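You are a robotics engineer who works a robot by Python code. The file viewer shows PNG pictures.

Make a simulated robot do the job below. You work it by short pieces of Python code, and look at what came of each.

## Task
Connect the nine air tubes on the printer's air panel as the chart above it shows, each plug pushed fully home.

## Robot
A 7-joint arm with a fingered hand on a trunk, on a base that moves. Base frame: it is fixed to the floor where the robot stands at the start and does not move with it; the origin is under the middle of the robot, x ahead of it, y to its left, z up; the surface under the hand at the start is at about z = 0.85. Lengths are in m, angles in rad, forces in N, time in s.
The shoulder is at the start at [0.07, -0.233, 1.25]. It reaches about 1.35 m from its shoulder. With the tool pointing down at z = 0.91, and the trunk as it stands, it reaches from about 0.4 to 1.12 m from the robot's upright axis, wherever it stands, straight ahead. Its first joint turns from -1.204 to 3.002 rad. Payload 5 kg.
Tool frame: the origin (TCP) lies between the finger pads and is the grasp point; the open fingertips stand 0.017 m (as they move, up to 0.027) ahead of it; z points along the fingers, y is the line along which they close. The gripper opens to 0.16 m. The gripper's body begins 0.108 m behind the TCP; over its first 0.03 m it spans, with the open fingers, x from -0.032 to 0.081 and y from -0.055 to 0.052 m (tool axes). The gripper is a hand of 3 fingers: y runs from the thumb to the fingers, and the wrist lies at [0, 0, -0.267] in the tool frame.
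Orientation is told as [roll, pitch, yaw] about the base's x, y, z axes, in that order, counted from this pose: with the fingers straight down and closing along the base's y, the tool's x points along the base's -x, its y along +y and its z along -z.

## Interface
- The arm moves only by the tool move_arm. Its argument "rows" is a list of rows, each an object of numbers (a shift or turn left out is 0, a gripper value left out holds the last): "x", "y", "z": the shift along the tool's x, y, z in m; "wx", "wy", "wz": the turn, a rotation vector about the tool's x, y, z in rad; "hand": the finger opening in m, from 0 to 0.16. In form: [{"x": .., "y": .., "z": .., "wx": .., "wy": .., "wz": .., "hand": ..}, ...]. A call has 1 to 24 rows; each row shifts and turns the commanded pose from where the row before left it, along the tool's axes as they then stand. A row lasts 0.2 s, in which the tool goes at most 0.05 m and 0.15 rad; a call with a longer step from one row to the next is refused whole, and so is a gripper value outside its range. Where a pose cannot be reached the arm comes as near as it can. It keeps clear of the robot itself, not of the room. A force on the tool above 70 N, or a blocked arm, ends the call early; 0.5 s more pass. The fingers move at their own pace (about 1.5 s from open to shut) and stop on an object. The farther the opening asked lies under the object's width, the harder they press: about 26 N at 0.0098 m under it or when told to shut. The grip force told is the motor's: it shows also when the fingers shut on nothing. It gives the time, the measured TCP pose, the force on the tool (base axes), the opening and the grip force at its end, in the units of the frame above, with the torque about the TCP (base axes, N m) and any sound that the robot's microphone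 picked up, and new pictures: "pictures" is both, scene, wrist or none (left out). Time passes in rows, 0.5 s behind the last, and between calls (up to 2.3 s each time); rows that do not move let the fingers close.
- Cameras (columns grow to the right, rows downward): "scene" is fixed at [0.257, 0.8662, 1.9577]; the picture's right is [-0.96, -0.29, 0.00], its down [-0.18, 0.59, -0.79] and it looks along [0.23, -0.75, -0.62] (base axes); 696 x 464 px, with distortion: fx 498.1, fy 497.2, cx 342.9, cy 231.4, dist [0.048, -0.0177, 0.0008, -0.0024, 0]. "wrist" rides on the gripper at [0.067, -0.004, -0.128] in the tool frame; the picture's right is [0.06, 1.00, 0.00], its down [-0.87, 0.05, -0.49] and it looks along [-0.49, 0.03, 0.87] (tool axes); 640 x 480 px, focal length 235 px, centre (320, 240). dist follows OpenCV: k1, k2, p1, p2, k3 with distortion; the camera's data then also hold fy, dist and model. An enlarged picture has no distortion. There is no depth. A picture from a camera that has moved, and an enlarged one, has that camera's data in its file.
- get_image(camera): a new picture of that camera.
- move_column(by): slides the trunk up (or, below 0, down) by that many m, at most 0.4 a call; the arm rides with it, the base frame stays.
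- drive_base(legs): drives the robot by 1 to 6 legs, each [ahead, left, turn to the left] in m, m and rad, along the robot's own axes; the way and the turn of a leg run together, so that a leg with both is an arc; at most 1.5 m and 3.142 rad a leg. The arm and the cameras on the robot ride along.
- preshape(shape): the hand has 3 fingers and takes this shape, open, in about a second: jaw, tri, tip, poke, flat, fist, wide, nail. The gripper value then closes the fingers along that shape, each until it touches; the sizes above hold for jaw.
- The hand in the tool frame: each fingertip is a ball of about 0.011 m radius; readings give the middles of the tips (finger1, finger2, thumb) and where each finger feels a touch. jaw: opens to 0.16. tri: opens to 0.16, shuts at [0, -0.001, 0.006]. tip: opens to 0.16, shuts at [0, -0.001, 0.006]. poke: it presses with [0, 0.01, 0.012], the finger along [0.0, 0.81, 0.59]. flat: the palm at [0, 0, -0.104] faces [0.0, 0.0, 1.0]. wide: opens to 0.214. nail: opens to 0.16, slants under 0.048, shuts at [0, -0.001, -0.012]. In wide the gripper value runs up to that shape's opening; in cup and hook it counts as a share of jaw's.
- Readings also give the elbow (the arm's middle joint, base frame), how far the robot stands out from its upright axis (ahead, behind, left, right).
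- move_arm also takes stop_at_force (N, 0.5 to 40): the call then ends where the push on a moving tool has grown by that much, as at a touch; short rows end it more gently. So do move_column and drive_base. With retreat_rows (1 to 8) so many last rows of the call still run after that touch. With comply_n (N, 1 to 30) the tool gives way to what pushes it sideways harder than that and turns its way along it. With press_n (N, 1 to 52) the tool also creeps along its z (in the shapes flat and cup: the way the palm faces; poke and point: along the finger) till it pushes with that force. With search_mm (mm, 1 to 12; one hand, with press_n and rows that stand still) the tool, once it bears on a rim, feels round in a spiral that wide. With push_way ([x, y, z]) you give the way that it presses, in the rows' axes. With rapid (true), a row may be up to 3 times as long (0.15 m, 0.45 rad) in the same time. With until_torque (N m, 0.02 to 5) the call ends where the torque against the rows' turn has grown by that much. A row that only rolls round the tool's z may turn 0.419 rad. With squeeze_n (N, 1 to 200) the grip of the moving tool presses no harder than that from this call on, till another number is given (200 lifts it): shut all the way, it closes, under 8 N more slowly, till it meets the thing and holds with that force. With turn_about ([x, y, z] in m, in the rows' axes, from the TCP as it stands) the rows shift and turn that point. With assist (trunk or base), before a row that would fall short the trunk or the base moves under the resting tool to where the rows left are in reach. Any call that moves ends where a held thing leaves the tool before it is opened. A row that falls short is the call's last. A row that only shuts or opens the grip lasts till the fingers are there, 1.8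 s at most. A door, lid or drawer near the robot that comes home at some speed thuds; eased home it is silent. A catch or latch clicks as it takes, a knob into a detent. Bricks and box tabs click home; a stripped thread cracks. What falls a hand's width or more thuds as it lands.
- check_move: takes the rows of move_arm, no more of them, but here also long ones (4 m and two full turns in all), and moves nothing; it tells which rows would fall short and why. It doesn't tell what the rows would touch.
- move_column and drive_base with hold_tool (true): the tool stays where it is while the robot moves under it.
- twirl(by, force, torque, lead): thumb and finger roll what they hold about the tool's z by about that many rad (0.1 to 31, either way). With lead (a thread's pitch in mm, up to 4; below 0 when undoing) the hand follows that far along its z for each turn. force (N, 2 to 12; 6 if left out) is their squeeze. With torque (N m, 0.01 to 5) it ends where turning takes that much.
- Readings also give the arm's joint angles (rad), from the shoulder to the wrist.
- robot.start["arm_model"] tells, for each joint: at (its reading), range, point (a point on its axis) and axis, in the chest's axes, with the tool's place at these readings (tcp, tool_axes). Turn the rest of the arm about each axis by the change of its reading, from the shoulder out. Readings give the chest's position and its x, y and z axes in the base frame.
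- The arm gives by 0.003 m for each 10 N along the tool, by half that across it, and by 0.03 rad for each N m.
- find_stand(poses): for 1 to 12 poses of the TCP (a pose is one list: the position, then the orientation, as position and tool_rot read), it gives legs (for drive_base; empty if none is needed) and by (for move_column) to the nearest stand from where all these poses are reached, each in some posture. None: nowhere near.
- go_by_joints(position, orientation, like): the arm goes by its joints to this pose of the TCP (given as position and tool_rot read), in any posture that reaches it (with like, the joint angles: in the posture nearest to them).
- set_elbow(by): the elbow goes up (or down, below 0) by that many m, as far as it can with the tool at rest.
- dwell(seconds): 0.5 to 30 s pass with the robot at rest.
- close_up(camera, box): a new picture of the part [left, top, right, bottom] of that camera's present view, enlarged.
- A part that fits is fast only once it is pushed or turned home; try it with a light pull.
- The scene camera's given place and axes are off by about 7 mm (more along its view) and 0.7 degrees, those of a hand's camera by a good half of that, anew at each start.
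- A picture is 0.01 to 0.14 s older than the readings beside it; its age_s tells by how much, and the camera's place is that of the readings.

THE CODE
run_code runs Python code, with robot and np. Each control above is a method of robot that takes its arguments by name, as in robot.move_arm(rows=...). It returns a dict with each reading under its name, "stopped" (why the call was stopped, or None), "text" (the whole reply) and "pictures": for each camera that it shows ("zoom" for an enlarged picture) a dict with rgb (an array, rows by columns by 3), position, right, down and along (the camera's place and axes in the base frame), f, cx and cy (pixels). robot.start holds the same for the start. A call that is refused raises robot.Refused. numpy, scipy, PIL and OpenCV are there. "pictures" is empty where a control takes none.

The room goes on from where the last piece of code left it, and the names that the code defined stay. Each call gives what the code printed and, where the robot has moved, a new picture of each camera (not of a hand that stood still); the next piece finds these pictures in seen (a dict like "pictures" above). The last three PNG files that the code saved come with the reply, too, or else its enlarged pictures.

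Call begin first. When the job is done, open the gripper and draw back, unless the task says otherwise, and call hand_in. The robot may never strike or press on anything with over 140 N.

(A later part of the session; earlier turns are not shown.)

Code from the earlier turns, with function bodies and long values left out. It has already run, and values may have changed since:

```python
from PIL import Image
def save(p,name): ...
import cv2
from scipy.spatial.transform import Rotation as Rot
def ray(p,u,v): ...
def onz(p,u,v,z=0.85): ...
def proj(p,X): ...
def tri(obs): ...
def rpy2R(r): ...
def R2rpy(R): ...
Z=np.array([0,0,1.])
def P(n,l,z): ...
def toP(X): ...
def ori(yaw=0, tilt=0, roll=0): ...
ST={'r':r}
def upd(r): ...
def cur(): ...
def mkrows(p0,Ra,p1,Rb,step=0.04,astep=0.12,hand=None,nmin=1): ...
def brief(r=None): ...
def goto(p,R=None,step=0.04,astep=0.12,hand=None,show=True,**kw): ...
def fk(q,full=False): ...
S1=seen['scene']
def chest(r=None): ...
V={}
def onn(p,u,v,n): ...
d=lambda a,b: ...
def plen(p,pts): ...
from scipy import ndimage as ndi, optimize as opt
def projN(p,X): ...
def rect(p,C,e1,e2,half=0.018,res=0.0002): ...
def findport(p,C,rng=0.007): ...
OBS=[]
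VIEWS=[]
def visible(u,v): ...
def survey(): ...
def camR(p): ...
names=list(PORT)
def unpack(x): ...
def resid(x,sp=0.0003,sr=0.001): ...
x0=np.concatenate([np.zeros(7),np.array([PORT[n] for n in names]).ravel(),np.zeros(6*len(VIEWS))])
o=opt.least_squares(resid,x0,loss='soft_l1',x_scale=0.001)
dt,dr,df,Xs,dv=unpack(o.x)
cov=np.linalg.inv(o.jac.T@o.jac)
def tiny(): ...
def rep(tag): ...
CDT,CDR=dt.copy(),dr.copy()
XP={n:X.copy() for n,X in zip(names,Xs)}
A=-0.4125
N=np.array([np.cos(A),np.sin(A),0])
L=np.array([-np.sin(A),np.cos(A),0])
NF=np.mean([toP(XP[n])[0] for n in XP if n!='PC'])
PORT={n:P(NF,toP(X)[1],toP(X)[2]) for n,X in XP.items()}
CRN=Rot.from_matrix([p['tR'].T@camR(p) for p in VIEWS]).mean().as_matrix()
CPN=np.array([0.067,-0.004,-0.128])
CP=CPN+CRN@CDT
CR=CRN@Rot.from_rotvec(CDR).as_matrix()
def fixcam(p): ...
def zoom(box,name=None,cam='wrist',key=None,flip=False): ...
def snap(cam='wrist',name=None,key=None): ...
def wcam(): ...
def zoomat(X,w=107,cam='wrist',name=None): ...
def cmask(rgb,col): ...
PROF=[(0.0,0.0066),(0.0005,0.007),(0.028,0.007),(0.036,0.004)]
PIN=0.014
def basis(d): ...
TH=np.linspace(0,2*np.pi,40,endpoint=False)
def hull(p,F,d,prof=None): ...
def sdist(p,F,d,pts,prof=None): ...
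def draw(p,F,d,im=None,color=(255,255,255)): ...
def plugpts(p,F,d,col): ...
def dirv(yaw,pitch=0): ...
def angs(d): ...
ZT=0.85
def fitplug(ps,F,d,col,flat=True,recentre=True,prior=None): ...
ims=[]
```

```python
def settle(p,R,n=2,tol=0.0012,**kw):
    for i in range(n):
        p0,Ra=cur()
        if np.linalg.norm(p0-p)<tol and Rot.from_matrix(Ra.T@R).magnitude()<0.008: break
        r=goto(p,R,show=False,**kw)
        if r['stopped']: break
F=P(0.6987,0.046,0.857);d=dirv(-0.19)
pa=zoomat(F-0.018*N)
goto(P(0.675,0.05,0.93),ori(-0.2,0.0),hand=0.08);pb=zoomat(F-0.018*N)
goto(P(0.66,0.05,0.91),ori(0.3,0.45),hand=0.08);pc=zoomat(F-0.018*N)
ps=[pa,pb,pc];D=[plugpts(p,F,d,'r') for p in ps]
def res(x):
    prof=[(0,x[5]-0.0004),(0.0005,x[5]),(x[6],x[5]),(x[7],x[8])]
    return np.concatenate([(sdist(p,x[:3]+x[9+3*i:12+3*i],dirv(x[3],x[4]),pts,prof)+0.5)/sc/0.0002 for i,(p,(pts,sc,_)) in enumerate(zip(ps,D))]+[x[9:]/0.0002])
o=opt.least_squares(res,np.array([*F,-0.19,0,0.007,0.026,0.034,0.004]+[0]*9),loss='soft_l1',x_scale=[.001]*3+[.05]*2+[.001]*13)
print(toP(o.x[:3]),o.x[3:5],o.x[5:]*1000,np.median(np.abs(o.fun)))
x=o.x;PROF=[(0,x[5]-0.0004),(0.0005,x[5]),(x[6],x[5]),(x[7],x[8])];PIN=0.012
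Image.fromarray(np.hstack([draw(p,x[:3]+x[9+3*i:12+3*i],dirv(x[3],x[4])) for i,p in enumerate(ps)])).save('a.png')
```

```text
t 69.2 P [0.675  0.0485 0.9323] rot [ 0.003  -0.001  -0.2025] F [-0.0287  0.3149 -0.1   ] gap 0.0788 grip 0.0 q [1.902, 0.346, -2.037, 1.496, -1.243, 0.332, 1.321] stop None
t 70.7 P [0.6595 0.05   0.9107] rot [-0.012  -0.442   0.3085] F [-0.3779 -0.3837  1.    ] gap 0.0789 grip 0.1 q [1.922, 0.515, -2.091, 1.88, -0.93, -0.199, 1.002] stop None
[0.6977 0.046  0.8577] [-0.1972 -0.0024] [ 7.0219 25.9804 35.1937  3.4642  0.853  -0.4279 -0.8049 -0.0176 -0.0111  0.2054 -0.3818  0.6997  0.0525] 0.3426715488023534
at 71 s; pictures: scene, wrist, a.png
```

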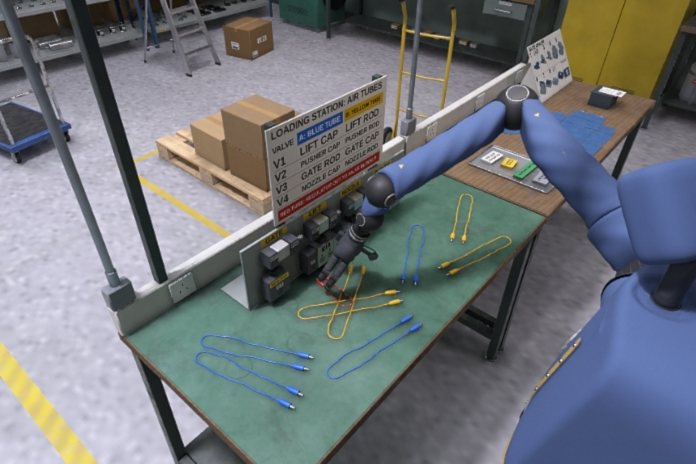

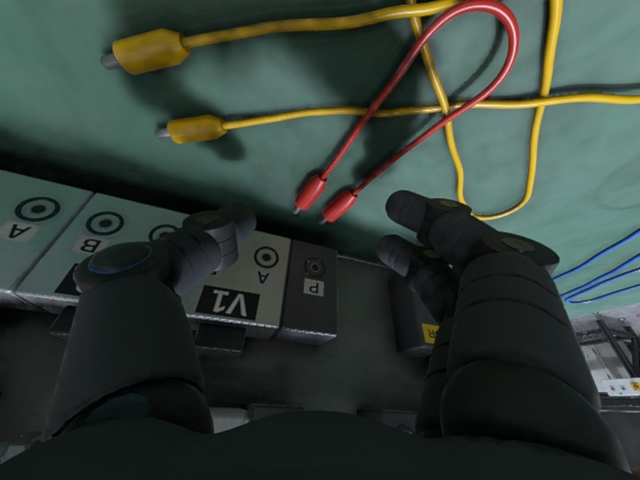

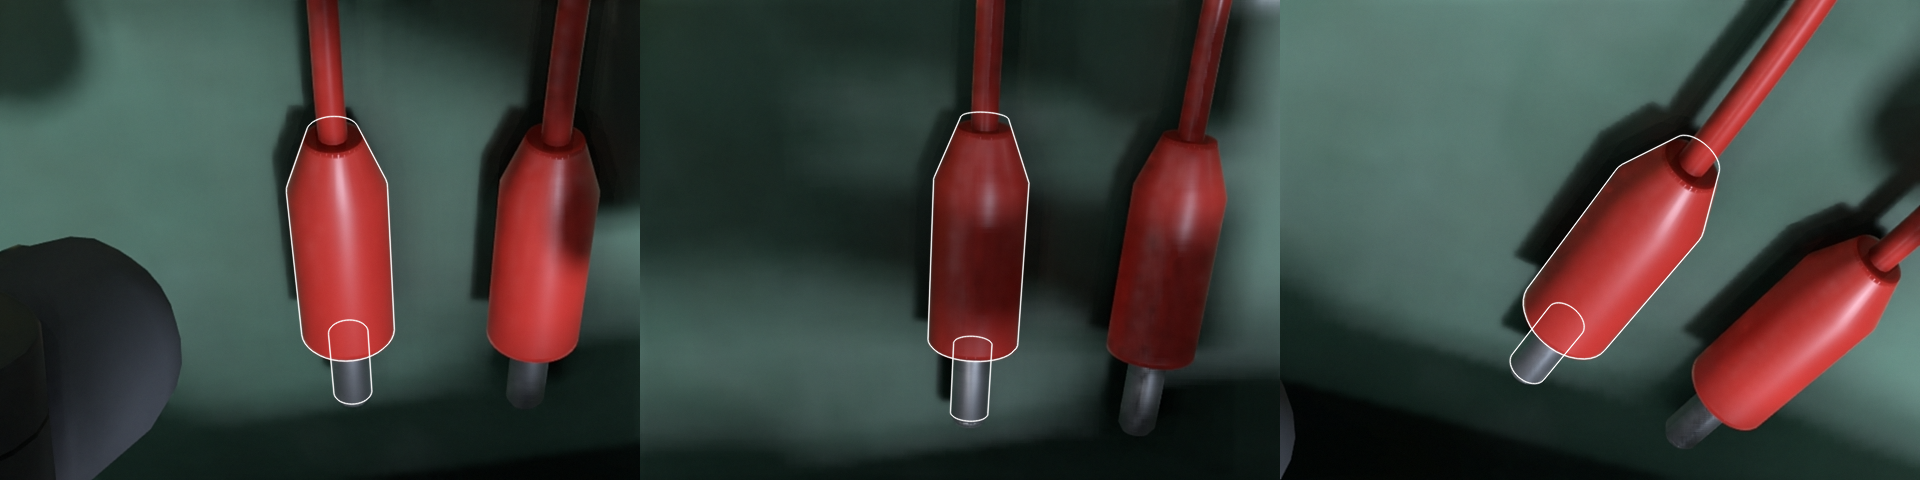

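```python
PROF=[(0,0.0066),(0.0005,0.007),(0.026,0.007),(0.034,0.004)];PIN=0.013
def tips(g): return np.array([[0.015,g/2+0.0105,0.006],[-0.015,g/2+0.0105,0.006],[0,-g/2-0.0115,0.005]])
def gpose(F,d,sT=0.021,tilt=0.17,roll=None,psi=0.0,g=0.014,clear=0.0005):
    if roll is None: roll=(0.015*np.sin(tilt)+0.001)/0.036
    R=ori(angs(d)[0]+psi,tilt,roll);T=tips(g)@R.T
    c=R@np.array([0,-0.0005,0.0055]);p=F-sT*d-c;p[2]=ZT+0.011+clear-T[:,2].min()
    return p,R
def touches(r=None):
    r=r or ST['r'];return {k:v for k,v in r.items() if 'touch' in k or 'sound' in k or 'hear' in k}
F=P(0.7044,0.0733,0.857);d=dirv(-0.246)
p,R=gpose(F,d,g=0.03)
goto(p+[0,0,0.035]-0.005*N,R,hand=0.03);settle(p+[0,0,0.035]-0.005*N,R)
z=zoomat(F-0.018*d,w=130);F,d,e=fitplug(z,F,d,'r',recentre=False);print(toP(F),angs(d),e)
F2,d2,e=fitplug(z,P(0.6977,0.046,0.857),dirv(-0.197),'r',recentre=False);print(toP(F2),angs(d2),e)
p,R=gpose(F,d,g=0.03);y=np.cross(Z,d)
goto(p+0.013*y+0.022*Z,R);settle(p+0.013*y+0.022*Z,R)
goto(p+0.013*y+0.0095*Z,R,step=0.004,stop_at_force=3)
goto(p+0.0*y+0.008*Z,R,step=0.003,stop_at_force=4)
goto(p-0.003*y+0.002*Z,R,step=0.002,stop_at_force=4)
r=goto(p+0.002*Z,R,step=0.002,stop_at_force=4);print(r['text'])
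zoomat(F-0.018*d,w=160,name='a.png');zoomat(F-0.018*d,w=116,cam='scene',name='b.png');
```

```text
t 72.5 P [0.6789 0.0763 0.9062] rot [ 0.106  -0.17   -0.2685] F [ 0.3492  0.6986 -0.2   ] gap 0.0284 grip 0.0 q [1.862, 0.394, -2.004, 1.637, -1.115, 0.08, 1.491] stop None
[0.7037 0.0732 0.857 ] (np.float64(-0.2588910034268719), np.float64(0.0)) 0.22559574992643838
[0.698  0.0456 0.857 ] (np.float64(-0.20480987946443957), np.float64(0.0)) 0.09640695620015226
t 75.0 P [0.6847 0.0889 0.8901] rot [ 0.096  -0.17   -0.2735] F [ 0.2233 -0.0114 -0.3   ] gap 0.0291 grip 0.1 q [1.838, 0.363, -2.005, 1.6, -1.115, 0.072, 1.494] stop None
t 77.3 P [0.6848 0.0921 0.8803] rot [ 0.107  -0.173  -0.2755] F [-0.3093  0.9562 -0.2   ] gap 0.0291 grip 0.1 q [1.829, 0.365, -2.014, 1.606, -1.094, 0.059, 1.499] stop None
t 79.0 P [0.6838 0.0816 0.8767] rot [ 0.096  -0.174  -0.2735] F [ 0.2291 -0.773  -0.2   ] gap 0.0306 grip 0.0 q [1.827, 0.374, -2.018, 1.609, -1.101, 0.056, 1.491] stop stopped in row 5: the force on the tool changed by as much as was asked; the commanded pose now lies on the row's line, as far along as the tool got
t 81.5 P [0.6814 0.0759 0.8726] rot [ 0.099  -0.163  -0.2835] F [-0.5783  0.0744  1.3   ] gap 0.029 grip 0.0 q [1.82, 0.384, -2.016, 1.611, -1.1, 0.056, 1.492] stop stopped in row 5: the force on the tool changed by as much as was asked; the commanded pose now lies on the row's line, as far along as the tool got
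t 82.6 P [0.6812 0.0776 0.8729] rot [ 0.097  -0.172  -0.2735] F [ 0.2692 -0.8646  3.1   ] gap 0.029 grip 0.0 q [1.82, 0.382, -2.016, 1.616, -1.101, 0.047, 1.489] stop stopped in row 2: the force on the tool changed by as much as was asked; the commanded pose now lies on the row's line, as far along as the tool got
clock: 82.6
position: [0.6552, -0.202, 0.8729]
tool_rot: [0.097, -0.172, -0.686]
force: [-0.1, -0.9, 3.1]
wrist_torque: [-0.07, 0.07, 0.01]
finger_gap: 0.029
grip_force: 0.0
shape: jaw
fingertips: [[0.0151, 0.0247, 0.0058], [-0.0153, 0.0249, 0.0062], [-0.0002, -0.0281, 0.0056]]
touch: [-, -, [0.0071, -0.0323, 0.0189]]
joint angles: [1.82, 0.382, -2.016, 1.616, -1.101, 0.047, 1.489]
elbow: [0.2489, -0.4162, 1.3683]
joints allow a turn about the tool's z of: [1.571, -4.712]
trunk travel left (down, up): [-0.642, 0.298]
robot x, y, heading: [-0.1167, 0.201, -0.425]
stands out: [0.909, 0.28, 0.28, 0.509]
chest position: [-0.1118, 0.1953, 1.2515]
chest axes: [[0.9108, -0.4129, -0.005], [0.4129, 0.9108, 0.0029], [0.0034, -0.0047, 1.0]]
stopped in row 2: the force on the tool changed by as much as was asked; the commanded pose now lies on the row's line, as far along as the tool got
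at 83 s; pictures: scene, wrist, a.png, b.png
```

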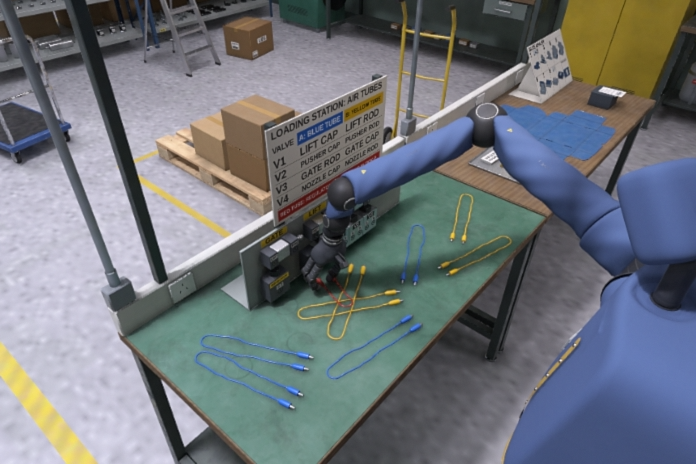

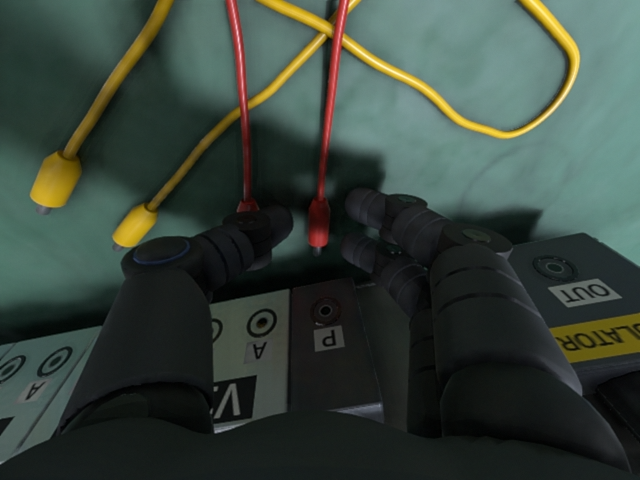

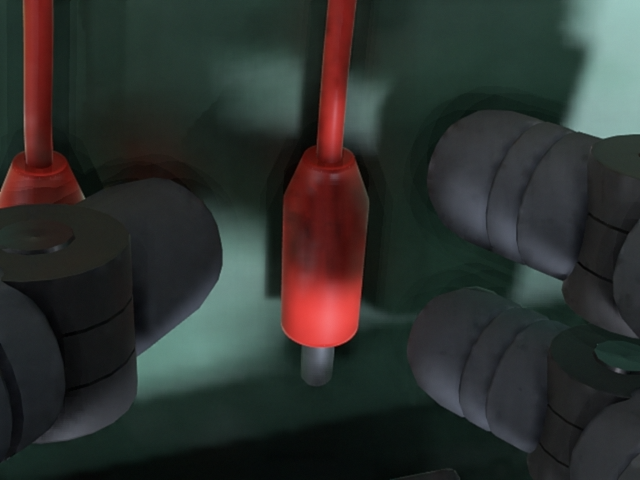

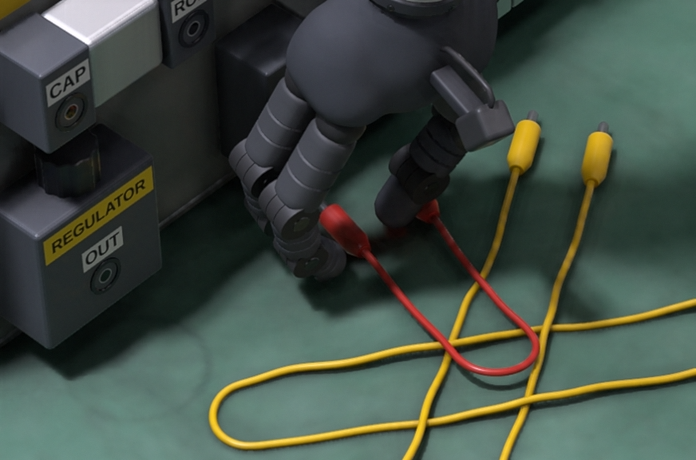

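```python
r=upd(robot.move_arm(rows=[dict(z=-0.0005),dict(hand=0.0)],squeeze_n=12));brief();print(r['fingertips'],touches())
r=upd(robot.dwell(seconds=0.5));brief();print(r['fingertips'],touches())
za=zoomat(cur()[0]+cur()[1]@[0,0,0.012],w=140);zb=zoomat(cur()[0],w=116,cam='scene')
def side(*ims,name='a.png',h=400):
    o=[]
    for im in ims:
        if isinstance(im,dict): im=im['rgb']
        o.append(cv2.resize(im,(int(im.shape[1]*h/im.shape[0]),h),interpolation=cv2.INTER_AREA))
    Image.fromarray(np.hstack(o)).save(name)
side(za,zb,h=460)
```

```text
t 84.5 P [0.6816 0.0785 0.8727] rot [ 0.099  -0.172  -0.2755] F [-0.4982 -0.1088  1.1   ] gap 0.0005 grip 4.9 q [1.82, 0.386, -2.014, 1.618, -1.098, 0.045, 1.487] stop None
[[0.0157, 0.0131, 0.0071], [-0.0148, 0.0111, 0.0053], [0.0, -0.0109, 0.0048]] {'touch': [[0.0133, 0.0058, 0.0121], [-0.0146, 0.0051, 0.0128], [0.0011, -0.0023, 0.0104]]}
t 85.0 P [0.6816 0.0784 0.8728] rot [ 0.099  -0.172  -0.2755] F [-0.0802  0.1832  2.6   ] gap 0.0003 grip 4.8 q [1.82, 0.386, -2.014, 1.618, -1.098, 0.045, 1.487] stop None
[[0.0149, 0.0121, 0.006], [-0.0148, 0.0111, 0.0053], [0.0, -0.0109, 0.0048]] {'touch': [[0.0127, 0.0058, 0.0115], [-0.0138, 0.0054, 0.0132], [0.0007, -0.0027, 0.0119]]}
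at 85 s; pictures: scene, wrist, a.png
```

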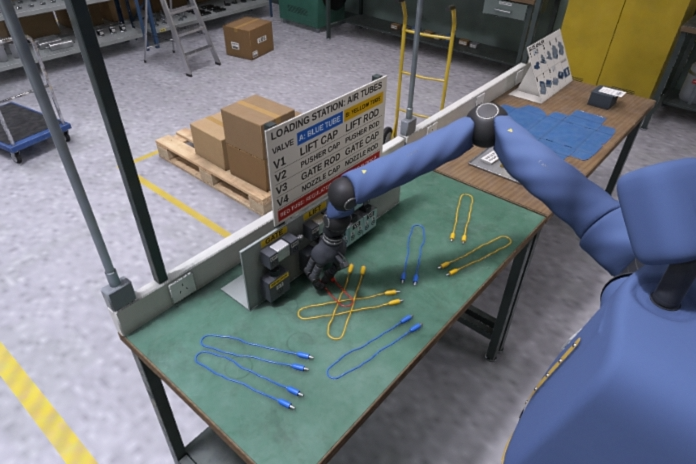

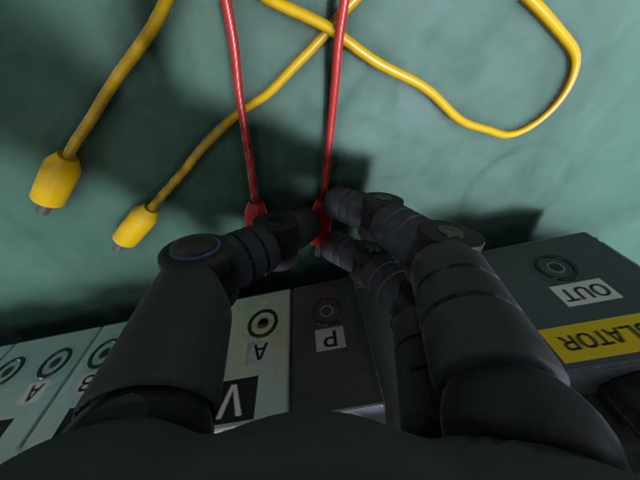

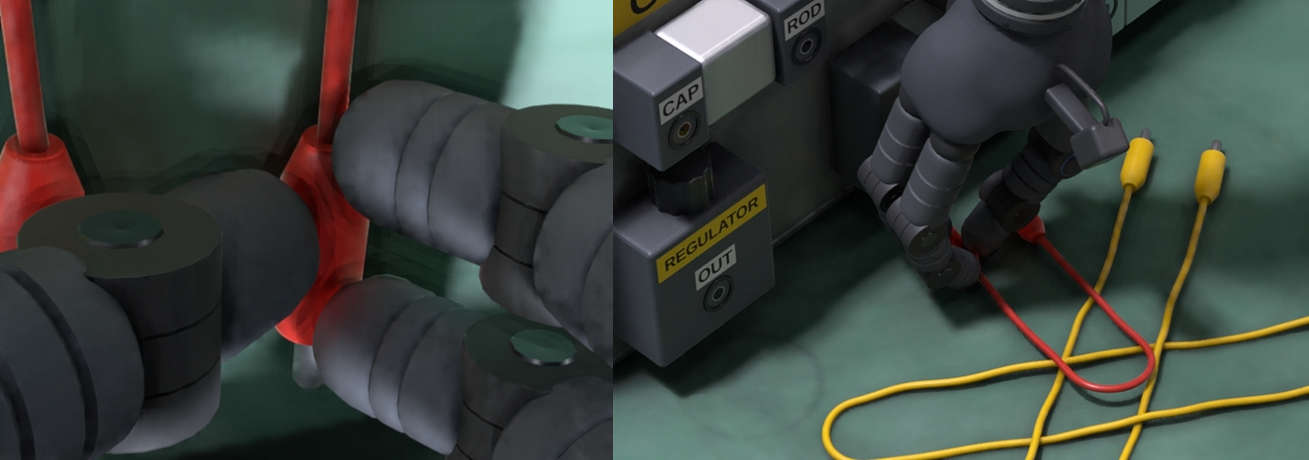

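```python
def hand(g,**kw):
    r=upd(robot.move_arm(rows=[dict(hand=g)],**kw));return r
def st(r=None):
    r=r or ST['r'];brief(r);print('   tips',r['fingertips'],touches(r))
hand(0.026)
p0,Ra=cur()
goto(p0+0.03*Z-0.005*N,Ra)
z=zoomat(F-0.018*d,w=130);F,d,e=fitplug(z,F,d,'r',recentre=False);print(toP(F),angs(d),e)
F2,d2,e=fitplug(z,P(0.6977,0.04,0.857),dirv(-0.197),'r',recentre=False);print(toP(F2),angs(d2),e)
side(draw(z,F2,d2,draw(z,F,d)))
```

```text
t 87.1 P [0.6765 0.0762 0.9024] rot [ 0.099  -0.172  -0.2755] F [0.6012 0.3722 0.1   ] gap 0.0269 grip 0.1 q [1.85, 0.398, -1.991, 1.642, -1.131, 0.065, 1.497] stop None
[0.7042 0.0744 0.857 ] (np.float64(-0.2575412798734688), np.float64(0.0)) 0.17170577240398954
[0.6833 0.0468 0.857 ] (np.float64(-0.20333539577917706), np.float64(0.0)) 1.712807643024548
at 87 s; pictures: scene, wrist, a.png
```

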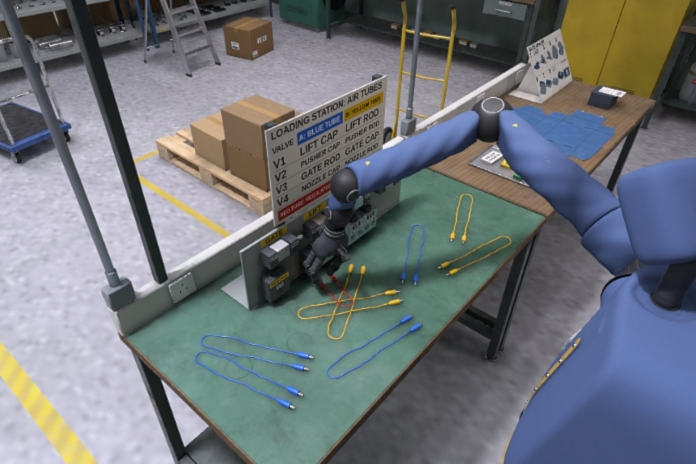

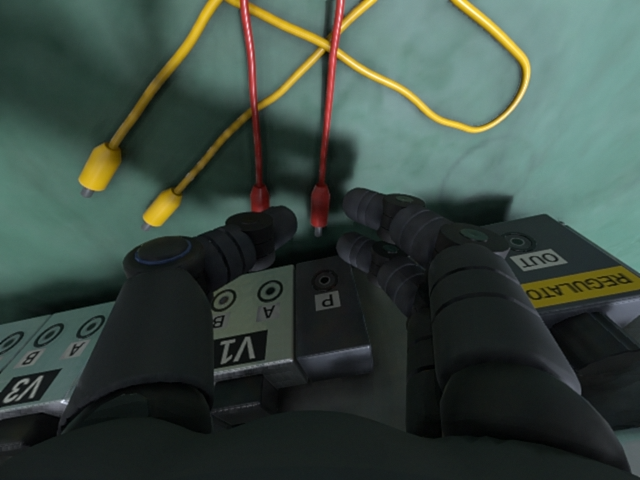

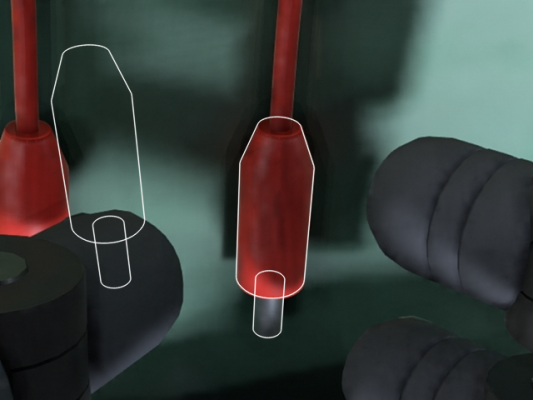

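```python
p,R=gpose(F,d,tilt=0.05,roll=0.0,g=0.02);p[2]=0.869
goto(p+0.03*Z-0.006*N,R,hand=0.021,stop_at_force=4);settle(p+0.02*Z,R,stop_at_force=4);st()
r=goto(p-0.003*Z,R,step=0.002,stop_at_force=4);st()
r=upd(robot.move_arm(rows=[dict(z=0)]*3,press_n=5));st()
za=zoomat(cur()[0]+cur()[1]@[0,0,0.012],w=140);zb=zoomat(cur()[0]+0.05*Z,w=116,cam='scene');side(za,zb,h=460)
```

```text
t 88.1 P [0.6783 0.0803 0.8987] rot [ 0.     -0.048  -0.2565] F [-0.4982 -0.1088 -0.3   ] gap 0.0197 grip 0.0 q [1.848, 0.305, -2.019, 1.492, -1.223, 0.239, 1.422] stop None
t 89.0 P [0.6843 0.0809 0.8887] rot [-0.002  -0.048  -0.2565] F [ 0.3893  0.607  -0.9   ] gap 0.02 grip 0.0 q [1.836, 0.295, -2.025, 1.468, -1.216, 0.237, 1.41] stop None
   tips [[0.0155, 0.0207, 0.007], [-0.0155, 0.0202, 0.0059], [0.0001, -0.0216, 0.0049]] {}
t 92.1 P [0.6842 0.0809 0.8692] rot [ 0.005  -0.049  -0.2555] F [-0.8646 -0.2692  1.1   ] gap 0.0207 grip 0.0 q [1.81, 0.302, -2.025, 1.47, -1.199, 0.211, 1.41] stop stopped in row 12: the force on the tool changed by as much as was asked; the commanded pose now lies on the row's line, as far along as the tool got
t 92.1 P [0.6842 0.0809 0.8692] rot [ 0.005  -0.049  -0.2555] F [-0.8646 -0.2692  1.1   ] gap 0.0207 grip 0.0 q [1.81, 0.302, -2.025, 1.47, -1.199, 0.211, 1.41] stop stopped in row 12: the force on the tool changed by as much as was asked; the commanded pose now lies on the row's line, as far along as the tool got
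   tips [[0.0152, 0.0207, 0.0059], [-0.0155, 0.0202, 0.0059], [0.0001, -0.0216, 0.0049]] {'touch': [[0.0208, 0.0184, 0.0185], None, [0.0072, -0.0258, 0.0197]]}
t 92.9 P [0.6843 0.0809 0.8692] rot [ 0.009  -0.05   -0.2555] F [-0.8646 -0.2692  4.8   ] gap 0.0215 grip 0.1 q [1.81, 0.304, -2.023, 1.47, -1.199, 0.211, 1.408] stop None
   tips [[0.0152, 0.0207, 0.0059], [-0.0155, 0.0202, 0.0059], [0.0008, -0.023, 0.0055]] {'touch': [[0.0214, 0.0182, 0.0179], None, [0.0074, -0.026, 0.0185]]}
at 93 s; pictures: scene, wrist, a.png
```

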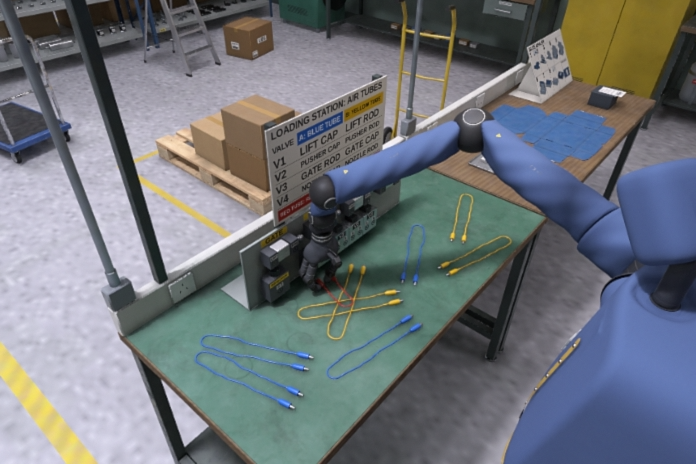

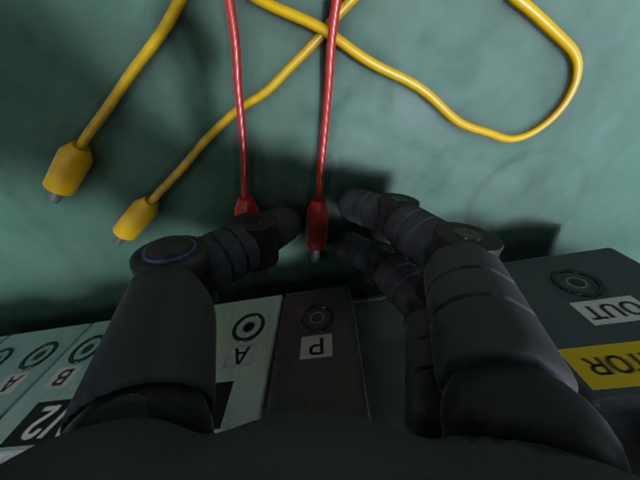

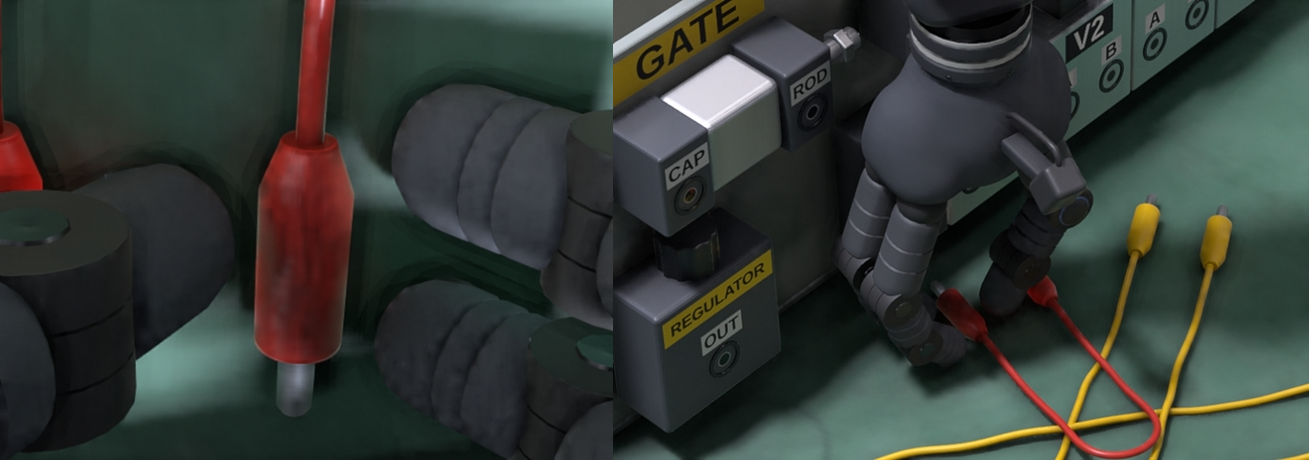

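```python
r=upd(robot.move_arm(rows=[dict(hand=0.0)],squeeze_n=7,press_n=2));st()
r=upd(robot.dwell(seconds=0.5));st()
za=zoomat(cur()[0]+cur()[1]@[0,0,0.012],w=140);zb=zoomat(cur()[0]+0.02*Z,w=116,cam='scene');side(za,zb,h=460)
```

```text
t 93.6 P [0.6836 0.0803 0.8695] rot [ 0.007  -0.048  -0.2575] F [ 0.275  -1.6262  4.9   ] gap 0.0065 grip 0.2 q [1.81, 0.304, -2.023, 1.47, -1.201, 0.211, 1.41] stop None
   tips [[0.0153, 0.0145, 0.0058], [-0.0151, 0.0141, 0.0067], [-0.0001, -0.0157, 0.005]] {'touch': [[0.0196, 0.01, 0.0164], [-0.0135, 0.0054, 0.0104], [0.0047, -0.0149, 0.0162]]}
t 94.1 P [0.6838 0.0799 0.8693] rot [ 0.005  -0.051  -0.2565] F [ 0.3035 -0.1947  3.7   ] gap 0.0064 grip 4.9 q [1.81, 0.302, -2.023, 1.47, -1.201, 0.209, 1.41] stop None
   tips [[0.0147, 0.0131, 0.005], [-0.0155, 0.0128, 0.0059], [-0.0001, -0.0157, 0.005]] {'touch': [[0.0172, 0.0081, 0.0141], [-0.0138, 0.0048, 0.01], [0.0023, -0.0102, 0.013]]}
at 94 s; pictures: scene, wrist, a.png
```

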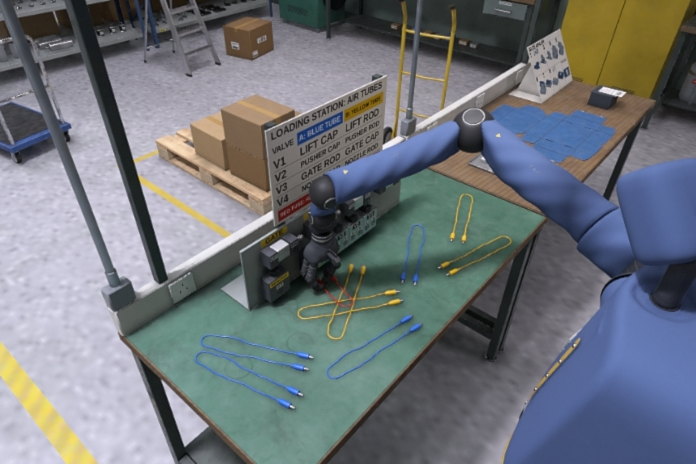

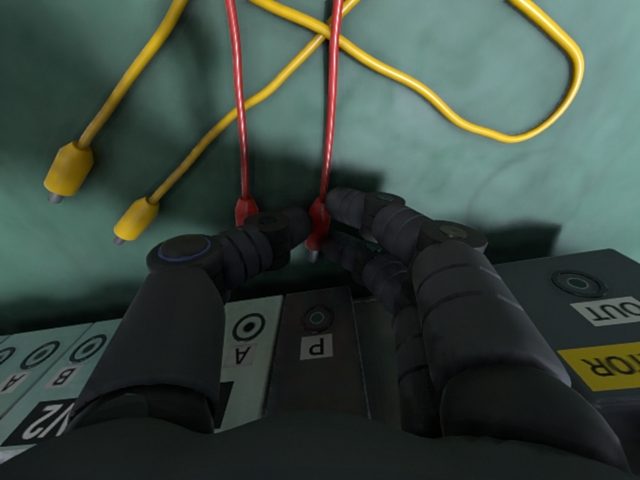

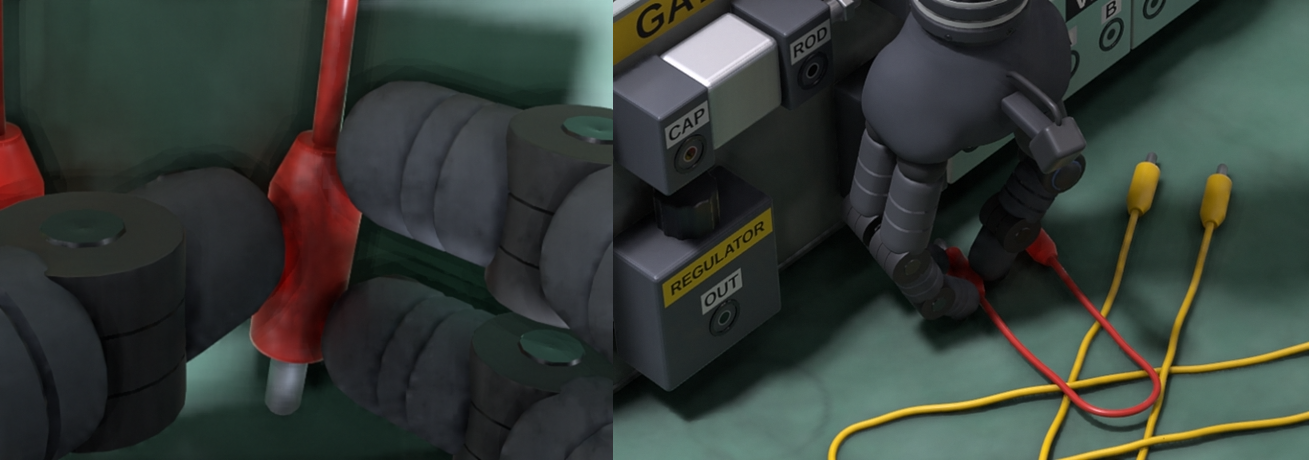

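```python
p0,Ra=cur()
r=goto(p0+0.012*Z,Ra,step=0.004);st()
r=goto(p0+0.035*Z-0.02*N,Ra,step=0.006);st()
za=zoomat(cur()[0]+cur()[1]@[0,0,0.012],w=140);zb=zoomat(cur()[0]+0.02*Z,w=116,cam='scene');side(za,zb,h=460)
```

```text
t 95.5 P [0.6833 0.0803 0.88  ] rot [ 0.007  -0.051  -0.2565] F [ 0.5898  0.1489 -0.4   ] gap 0.0059 grip 5.1 q [1.82, 0.307, -2.016, 1.477, -1.211, 0.215, 1.41] stop None
t 95.5 P [0.6833 0.0803 0.88  ] rot [ 0.007  -0.051  -0.2565] F [ 0.5898  0.1489 -0.4   ] gap 0.0059 grip 5.1 q [1.82, 0.307, -2.016, 1.477, -1.211, 0.215, 1.41] stop None
   tips [[0.0147, 0.0131, 0.005], [-0.0155, 0.0128, 0.0059], [-0.0003, -0.0149, 0.0047]] {'touch': [[0.013, 0.0055, 0.01], [-0.0137, 0.0049, 0.0093], [-0.0009, -0.0071, 0.0096]]}
t 97.2 P [0.6646 0.0802 0.9041] rot [ 0.007  -0.052  -0.2585] F [ 0.0515  0.1317 -0.2   ] gap 0.0059 grip 5.1 q [1.848, 0.33, -1.991, 1.541, -1.237, 0.215, 1.445] stop None
t 97.2 P [0.6646 0.0802 0.9041] rot [ 0.007  -0.052  -0.2585] F [ 0.0515  0.1317 -0.2   ] gap 0.0059 grip 5.1 q [1.848, 0.33, -1.991, 1.541, -1.237, 0.215, 1.445] stop None
   tips [[0.0147, 0.0131, 0.005], [-0.0155, 0.0128, 0.0059], [-0.0003, -0.0149, 0.0047]] {'touch': [[0.0135, 0.0053, 0.0097], [-0.0142, 0.0047, 0.0108], [-0.0017, -0.008, 0.0102]]}
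at 97 s; pictures: scene, wrist, a.png
```

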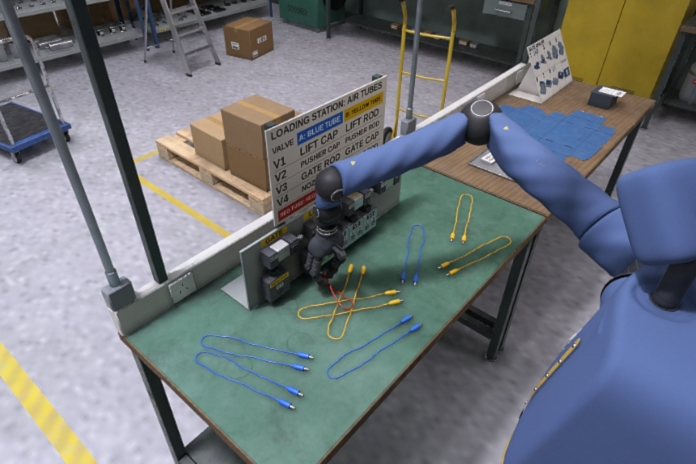

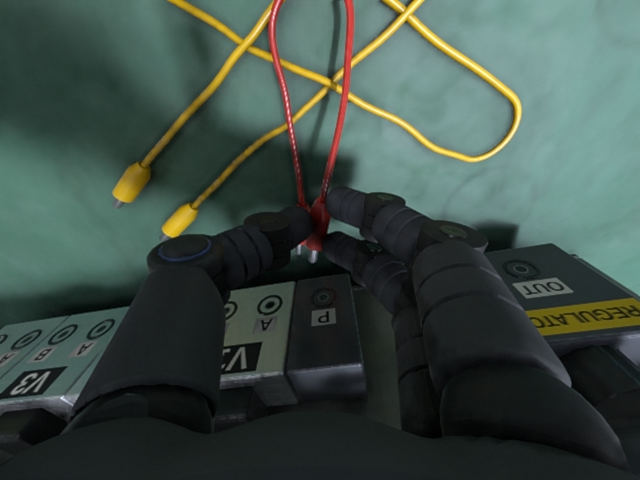

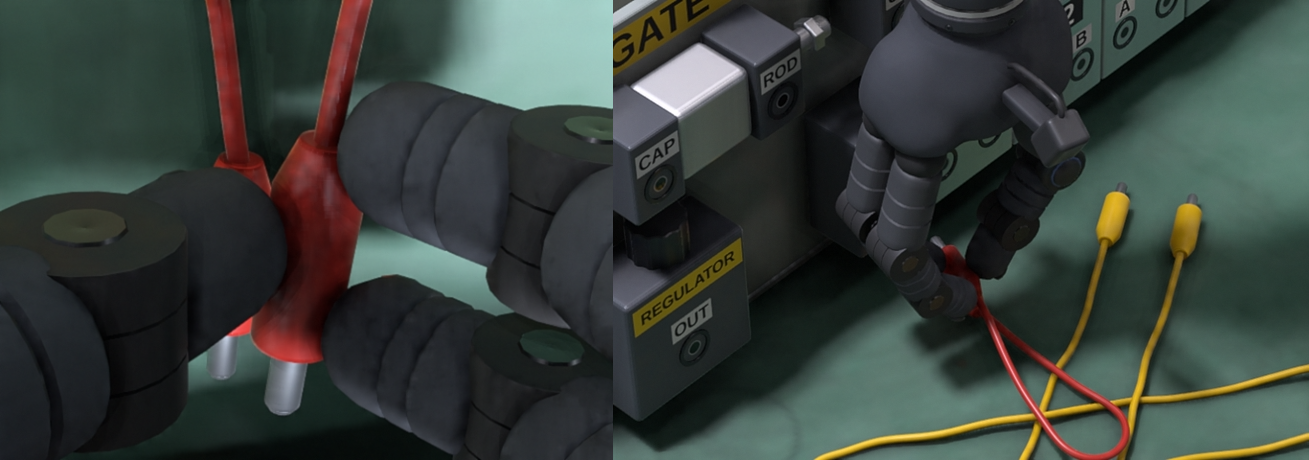

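```python
p0,Ra=cur()
r=goto(p0-0.022*Z-0.01*N,Ra,step=0.006)
ims=[zoomat(cur()[0]+cur()[1]@[0,0,0.012],w=107)]
for s in (11,16):
    r=upd(robot.move_arm(rows=[dict(hand=0.0)]+[dict(z=0)]*4,squeeze_n=s));st()
    ims.append(zoomat(cur()[0]+cur()[1]@[0,0,0.012],w=107))
    if r['finger_gap']<0.0035: break
side(*ims)
```

```text
t 98.5 P [0.6555 0.08   0.8823] rot [ 0.003  -0.05   -0.2575] F [ 0.1317 -0.0515 -0.4   ] gap 0.0059 grip 5.2 q [1.838, 0.333, -2.011, 1.566, -1.211, 0.197, 1.468] stop None
t 99.7 P [0.6557 0.0795 0.8821] rot [ 0.003  -0.05   -0.2575] F [ 0.0287 -0.3149 -0.1   ] gap 0.0058 grip 4.8 q [1.836, 0.333, -2.011, 1.566, -1.211, 0.197, 1.468] stop None
   tips [[0.0147, 0.0131, 0.005], [-0.0142, 0.0131, 0.007], [-0.0003, -0.0149, 0.0047]] {'touch': [[0.0127, 0.0048, 0.009], [-0.0139, 0.0048, 0.0102], [-0.001, -0.0078, 0.0104]]}
t 100.8 P [0.6557 0.0795 0.8821] rot [ 0.003  -0.05   -0.2575] F [1.1509 0.6128 1.2   ] gap 0.0058 grip 5.3 q [1.836, 0.333, -2.011, 1.566, -1.211, 0.197, 1.468] stop None
   tips [[0.0147, 0.0131, 0.005], [-0.0142, 0.0131, 0.007], [-0.0003, -0.0149, 0.0047]] {'touch': [[0.0129, 0.0046, 0.0098], [-0.014, 0.0043, 0.0098], [-0.0016, -0.0074, 0.0109]]}
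at 101 s; pictures: scene, wrist, a.png
```

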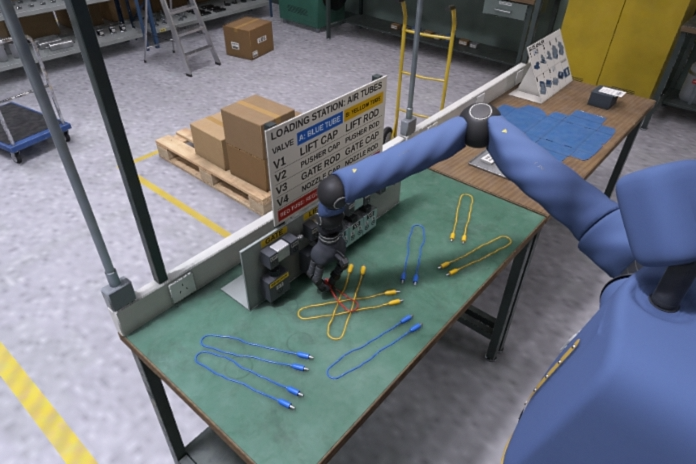

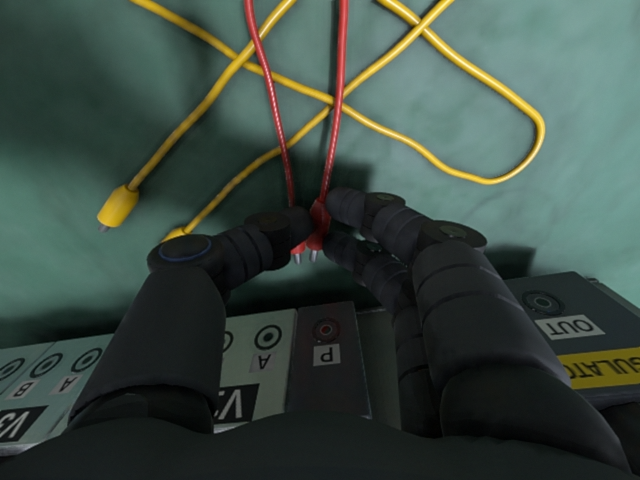

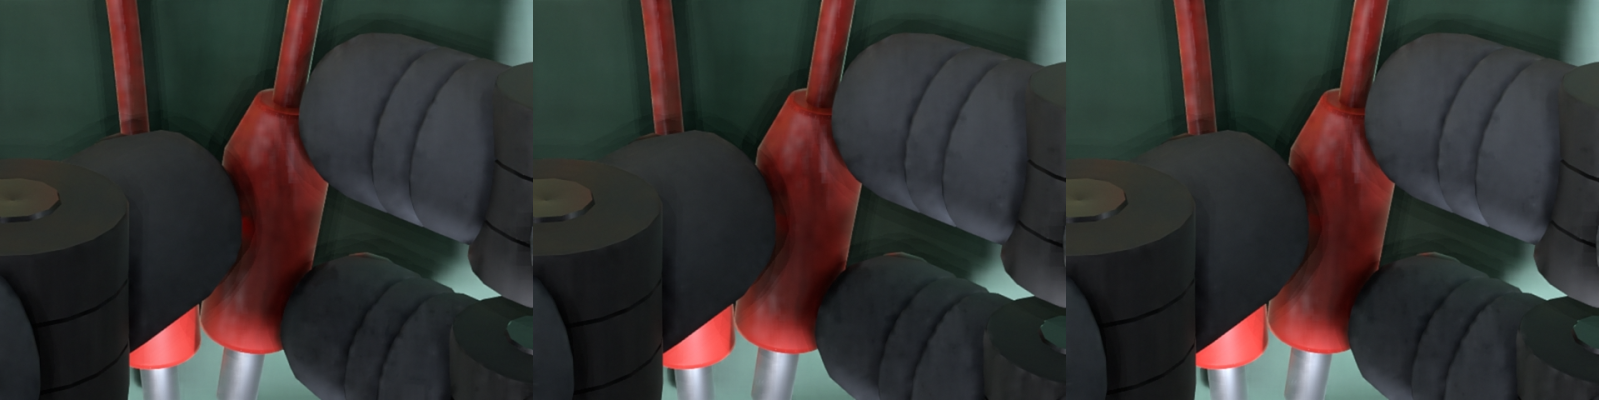

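```python
def toolcam(p):
    q=dict(p);q.update(position=CP.copy(),right=CR[:,0],down=CR[:,1],along=CR[:,2]);return q
def rays(p,uv):
    d=((uv[:,0]-p['cx'])/p['f'])[:,None]*p['right']+((uv[:,1]-p['cy'])/p['f'])[:,None]*p['down']+p['along']
    return d/np.linalg.norm(d,axis=1)[:,None]
def occl(q,uv,margin=0.0008):
    T=np.array(ST['r']['fingertips']);D=rays(q,uv);m=np.zeros(len(uv),bool)
    for i,t in enumerate(T):
        for s in np.linspace(0,0.035,8):
            c=t+s*np.array([0,np.sign(t[1])*0.75,-0.66])-q['position']
            m|=np.linalg.norm(np.cross(D,c),axis=1)<(0.0105 if i<2 else 0.0125)+margin+0.08*s
    return m
def tdir(a,b): return np.array([-np.cos(a)*np.cos(b),np.sin(a)*np.cos(b),np.sin(b)])
def pinedges(q,F,d,rng=0.0012):
    sc=q['f']/((F-q['position'])@q['along']);H,uv=hull(q,F,d,[(-PIN,0.0025),(-PIN+0.0005,0.003),(0.002,0.003)]);poly=uv[H.vertices]
    seg=np.roll(poly,-1,0)-poly;ln=np.linalg.norm(seg,axis=1);cum=np.r_[0,np.cumsum(ln)];s=np.arange(0,cum[-1],3.0);i=np.searchsorted(cum,s,side='right')-1
    pts=poly[i]+seg[i]*((s-cum[i])/ln[i])[:,None];nr=np.stack([seg[i,1],-seg[i,0]],1)/ln[i,None]
    keep=(sdist(q,F,d,pts)>0.0008*sc);pts,nr=pts[keep],nr[keep]
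    if len(pts)==0: return pts
    im=np.log(cv2.GaussianBlur(q['rgb'],(0,0),1.0).astype(np.float32)+12)
    ch=np.stack([im.mean(2)*0.5,(im[...,1]-im[...,2])*2,(im[...,1]-im[...,0])*2],-1)
    t=np.arange(-rng*sc,rng*sc+0.01,0.5);S=(pts[:,None,:]+t[None,:,None]*nr[:,None,:]-0.5).astype(np.float32)
    pr=cv2.remap(ch,S[...,0],S[...,1],cv2.INTER_LINEAR,borderMode=cv2.BORDER_REPLICATE);g=np.linalg.norm(np.gradient(pr,axis=1),axis=2)
    j=g.argmax(1);ok=g.max(1)>0.01
    return (pts+t[j][:,None]*nr)[ok]
PINP=[(-0.013,0.0025),(-0.0125,0.003),(0.002,0.003)]
def inhand(p,F0,d0,col,sz=0.0005,sp=0.03,usepin=True):
    q=toolcam(p);m=cmask(q['rgb'],col);sc=q['f']/((F0-q['position'])@q['along'])
    m=cv2.morphologyEx(m,cv2.MORPH_CLOSE,np.ones((5,5),np.uint8))
    cs,_=cv2.findContours(m,cv2.RETR_EXTERNAL,cv2.CHAIN_APPROX_NONE);pts=np.vstack([c[:,0,:] for c in cs if len(c)>30])+0.5
    pts=pts[~occl(q,pts)]
    C0=F0-0.017*d0;a0=np.arctan2(d0[1],-d0[0]);b0=np.arcsin(d0[2]);x=np.array([*C0,a0,b0])
    def un(x): dd=tdir(x[3],x[4]);return x[:3]+0.017*dd,dd
    pe=np.zeros((0,2))
    for it,(fs,gate) in enumerate([(5,0.003),(2,0.002),(1.2,0.001),(1.0,0.0008)]):
        F,d=un(x);use=pts[np.abs(sdist(q,F,d,pts))<gate*sc]
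        if it>=1 and usepin:
            pe=pinedges(q,F,d,0.0012 if it==1 else 0.0006)
            if len(pe): pe=pe[~occl(q,pe)]
        def res(x):
            F,d=un(x);a=np.concatenate([(sdist(q,F,d,use)+0.5)/sc/0.0002,sdist(q,F,d,pe,PINP)/sc/0.0002 if len(pe) else []])
            a=np.sign(a)*fs*np.sqrt(np.log1p((a/fs)**2))*0.3
            return np.concatenate([a,[(x[2]-C0[2])/sz,(x[4]-b0)/sp]])
        o=opt.least_squares(res,x,x_scale=[.001]*3+[.05]*2);x=o.x
    F,d=un(x);im=draw(q,F,d)
    for u,v in np.vstack([use,pe]): im[int(np.clip(v,0,479)),int(np.clip(u,0,639))]=(0,255,255)
    return F,d,im,np.sqrt(np.mean(o.fun[:-2]**2))/0.3*0.2
def handzoom(w=107,x=-0.014): 
    tp,tR=cur();return zoomat(tp+tR@[x,0,0.013],w=w)
p0,Ra=cur()
goto(p0+0.04*Z,Ra,step=0.008,show=False)
goto(P(0.655,0.2133,0.9125),ori(0.1,0.05),step=0.012,astep=0.05);st()
z=handzoom()
Ft=np.array([-0.021,-0.003,0.0133]);dtl=tdir(-0.1,0.05)
Ft1,dt1,im,e=inhand(z,Ft,dtl,'r');print(Ft1,dt1,e)
Ft2,dt2,im2,e=inhand(z,Ft1,dt1,'r',sz=0.005,sp=0.3);print(Ft2,dt2,e)
side(im,im2,zoomat(cur()[0]+0.02*N,w=116,cam='scene'),h=460)
```

```text
t 105.0 P [0.6546 0.1886 0.9158] rot [-0.001  -0.046   0.0385] F [-0.2748 -0.1203 -0.6   ] gap 0.0 grip 12.1 q [1.859, 0.168, -1.983, 1.471, -1.223, 0.267, 1.251] stop stopped in row 11: the held thing left the tool; the commanded pose is now the measured one
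t 105.0 P [0.6546 0.1886 0.9158] rot [-0.001  -0.046   0.0385] F [-0.2748 -0.1203 -0.6   ] gap 0.0 grip 12.1 q [1.859, 0.168, -1.983, 1.471, -1.223, 0.267, 1.251] stop stopped in row 11: the held thing left the tool; the commanded pose is now the measured one
   tips [[0.0157, 0.0082, 0.0069], [-0.0148, 0.0074, 0.0076], [0.0, -0.009, 0.0052]] {}
[-0.0038  0.0164  0.0133] [-0.7641  0.6431  0.05  ] 0.14224514337070146
[0.0318 0.0161 0.0125] [0.3626 0.9254 0.11  ] 0.14449966844719953
at 105 s; pictures: scene, wrist, a.png
```

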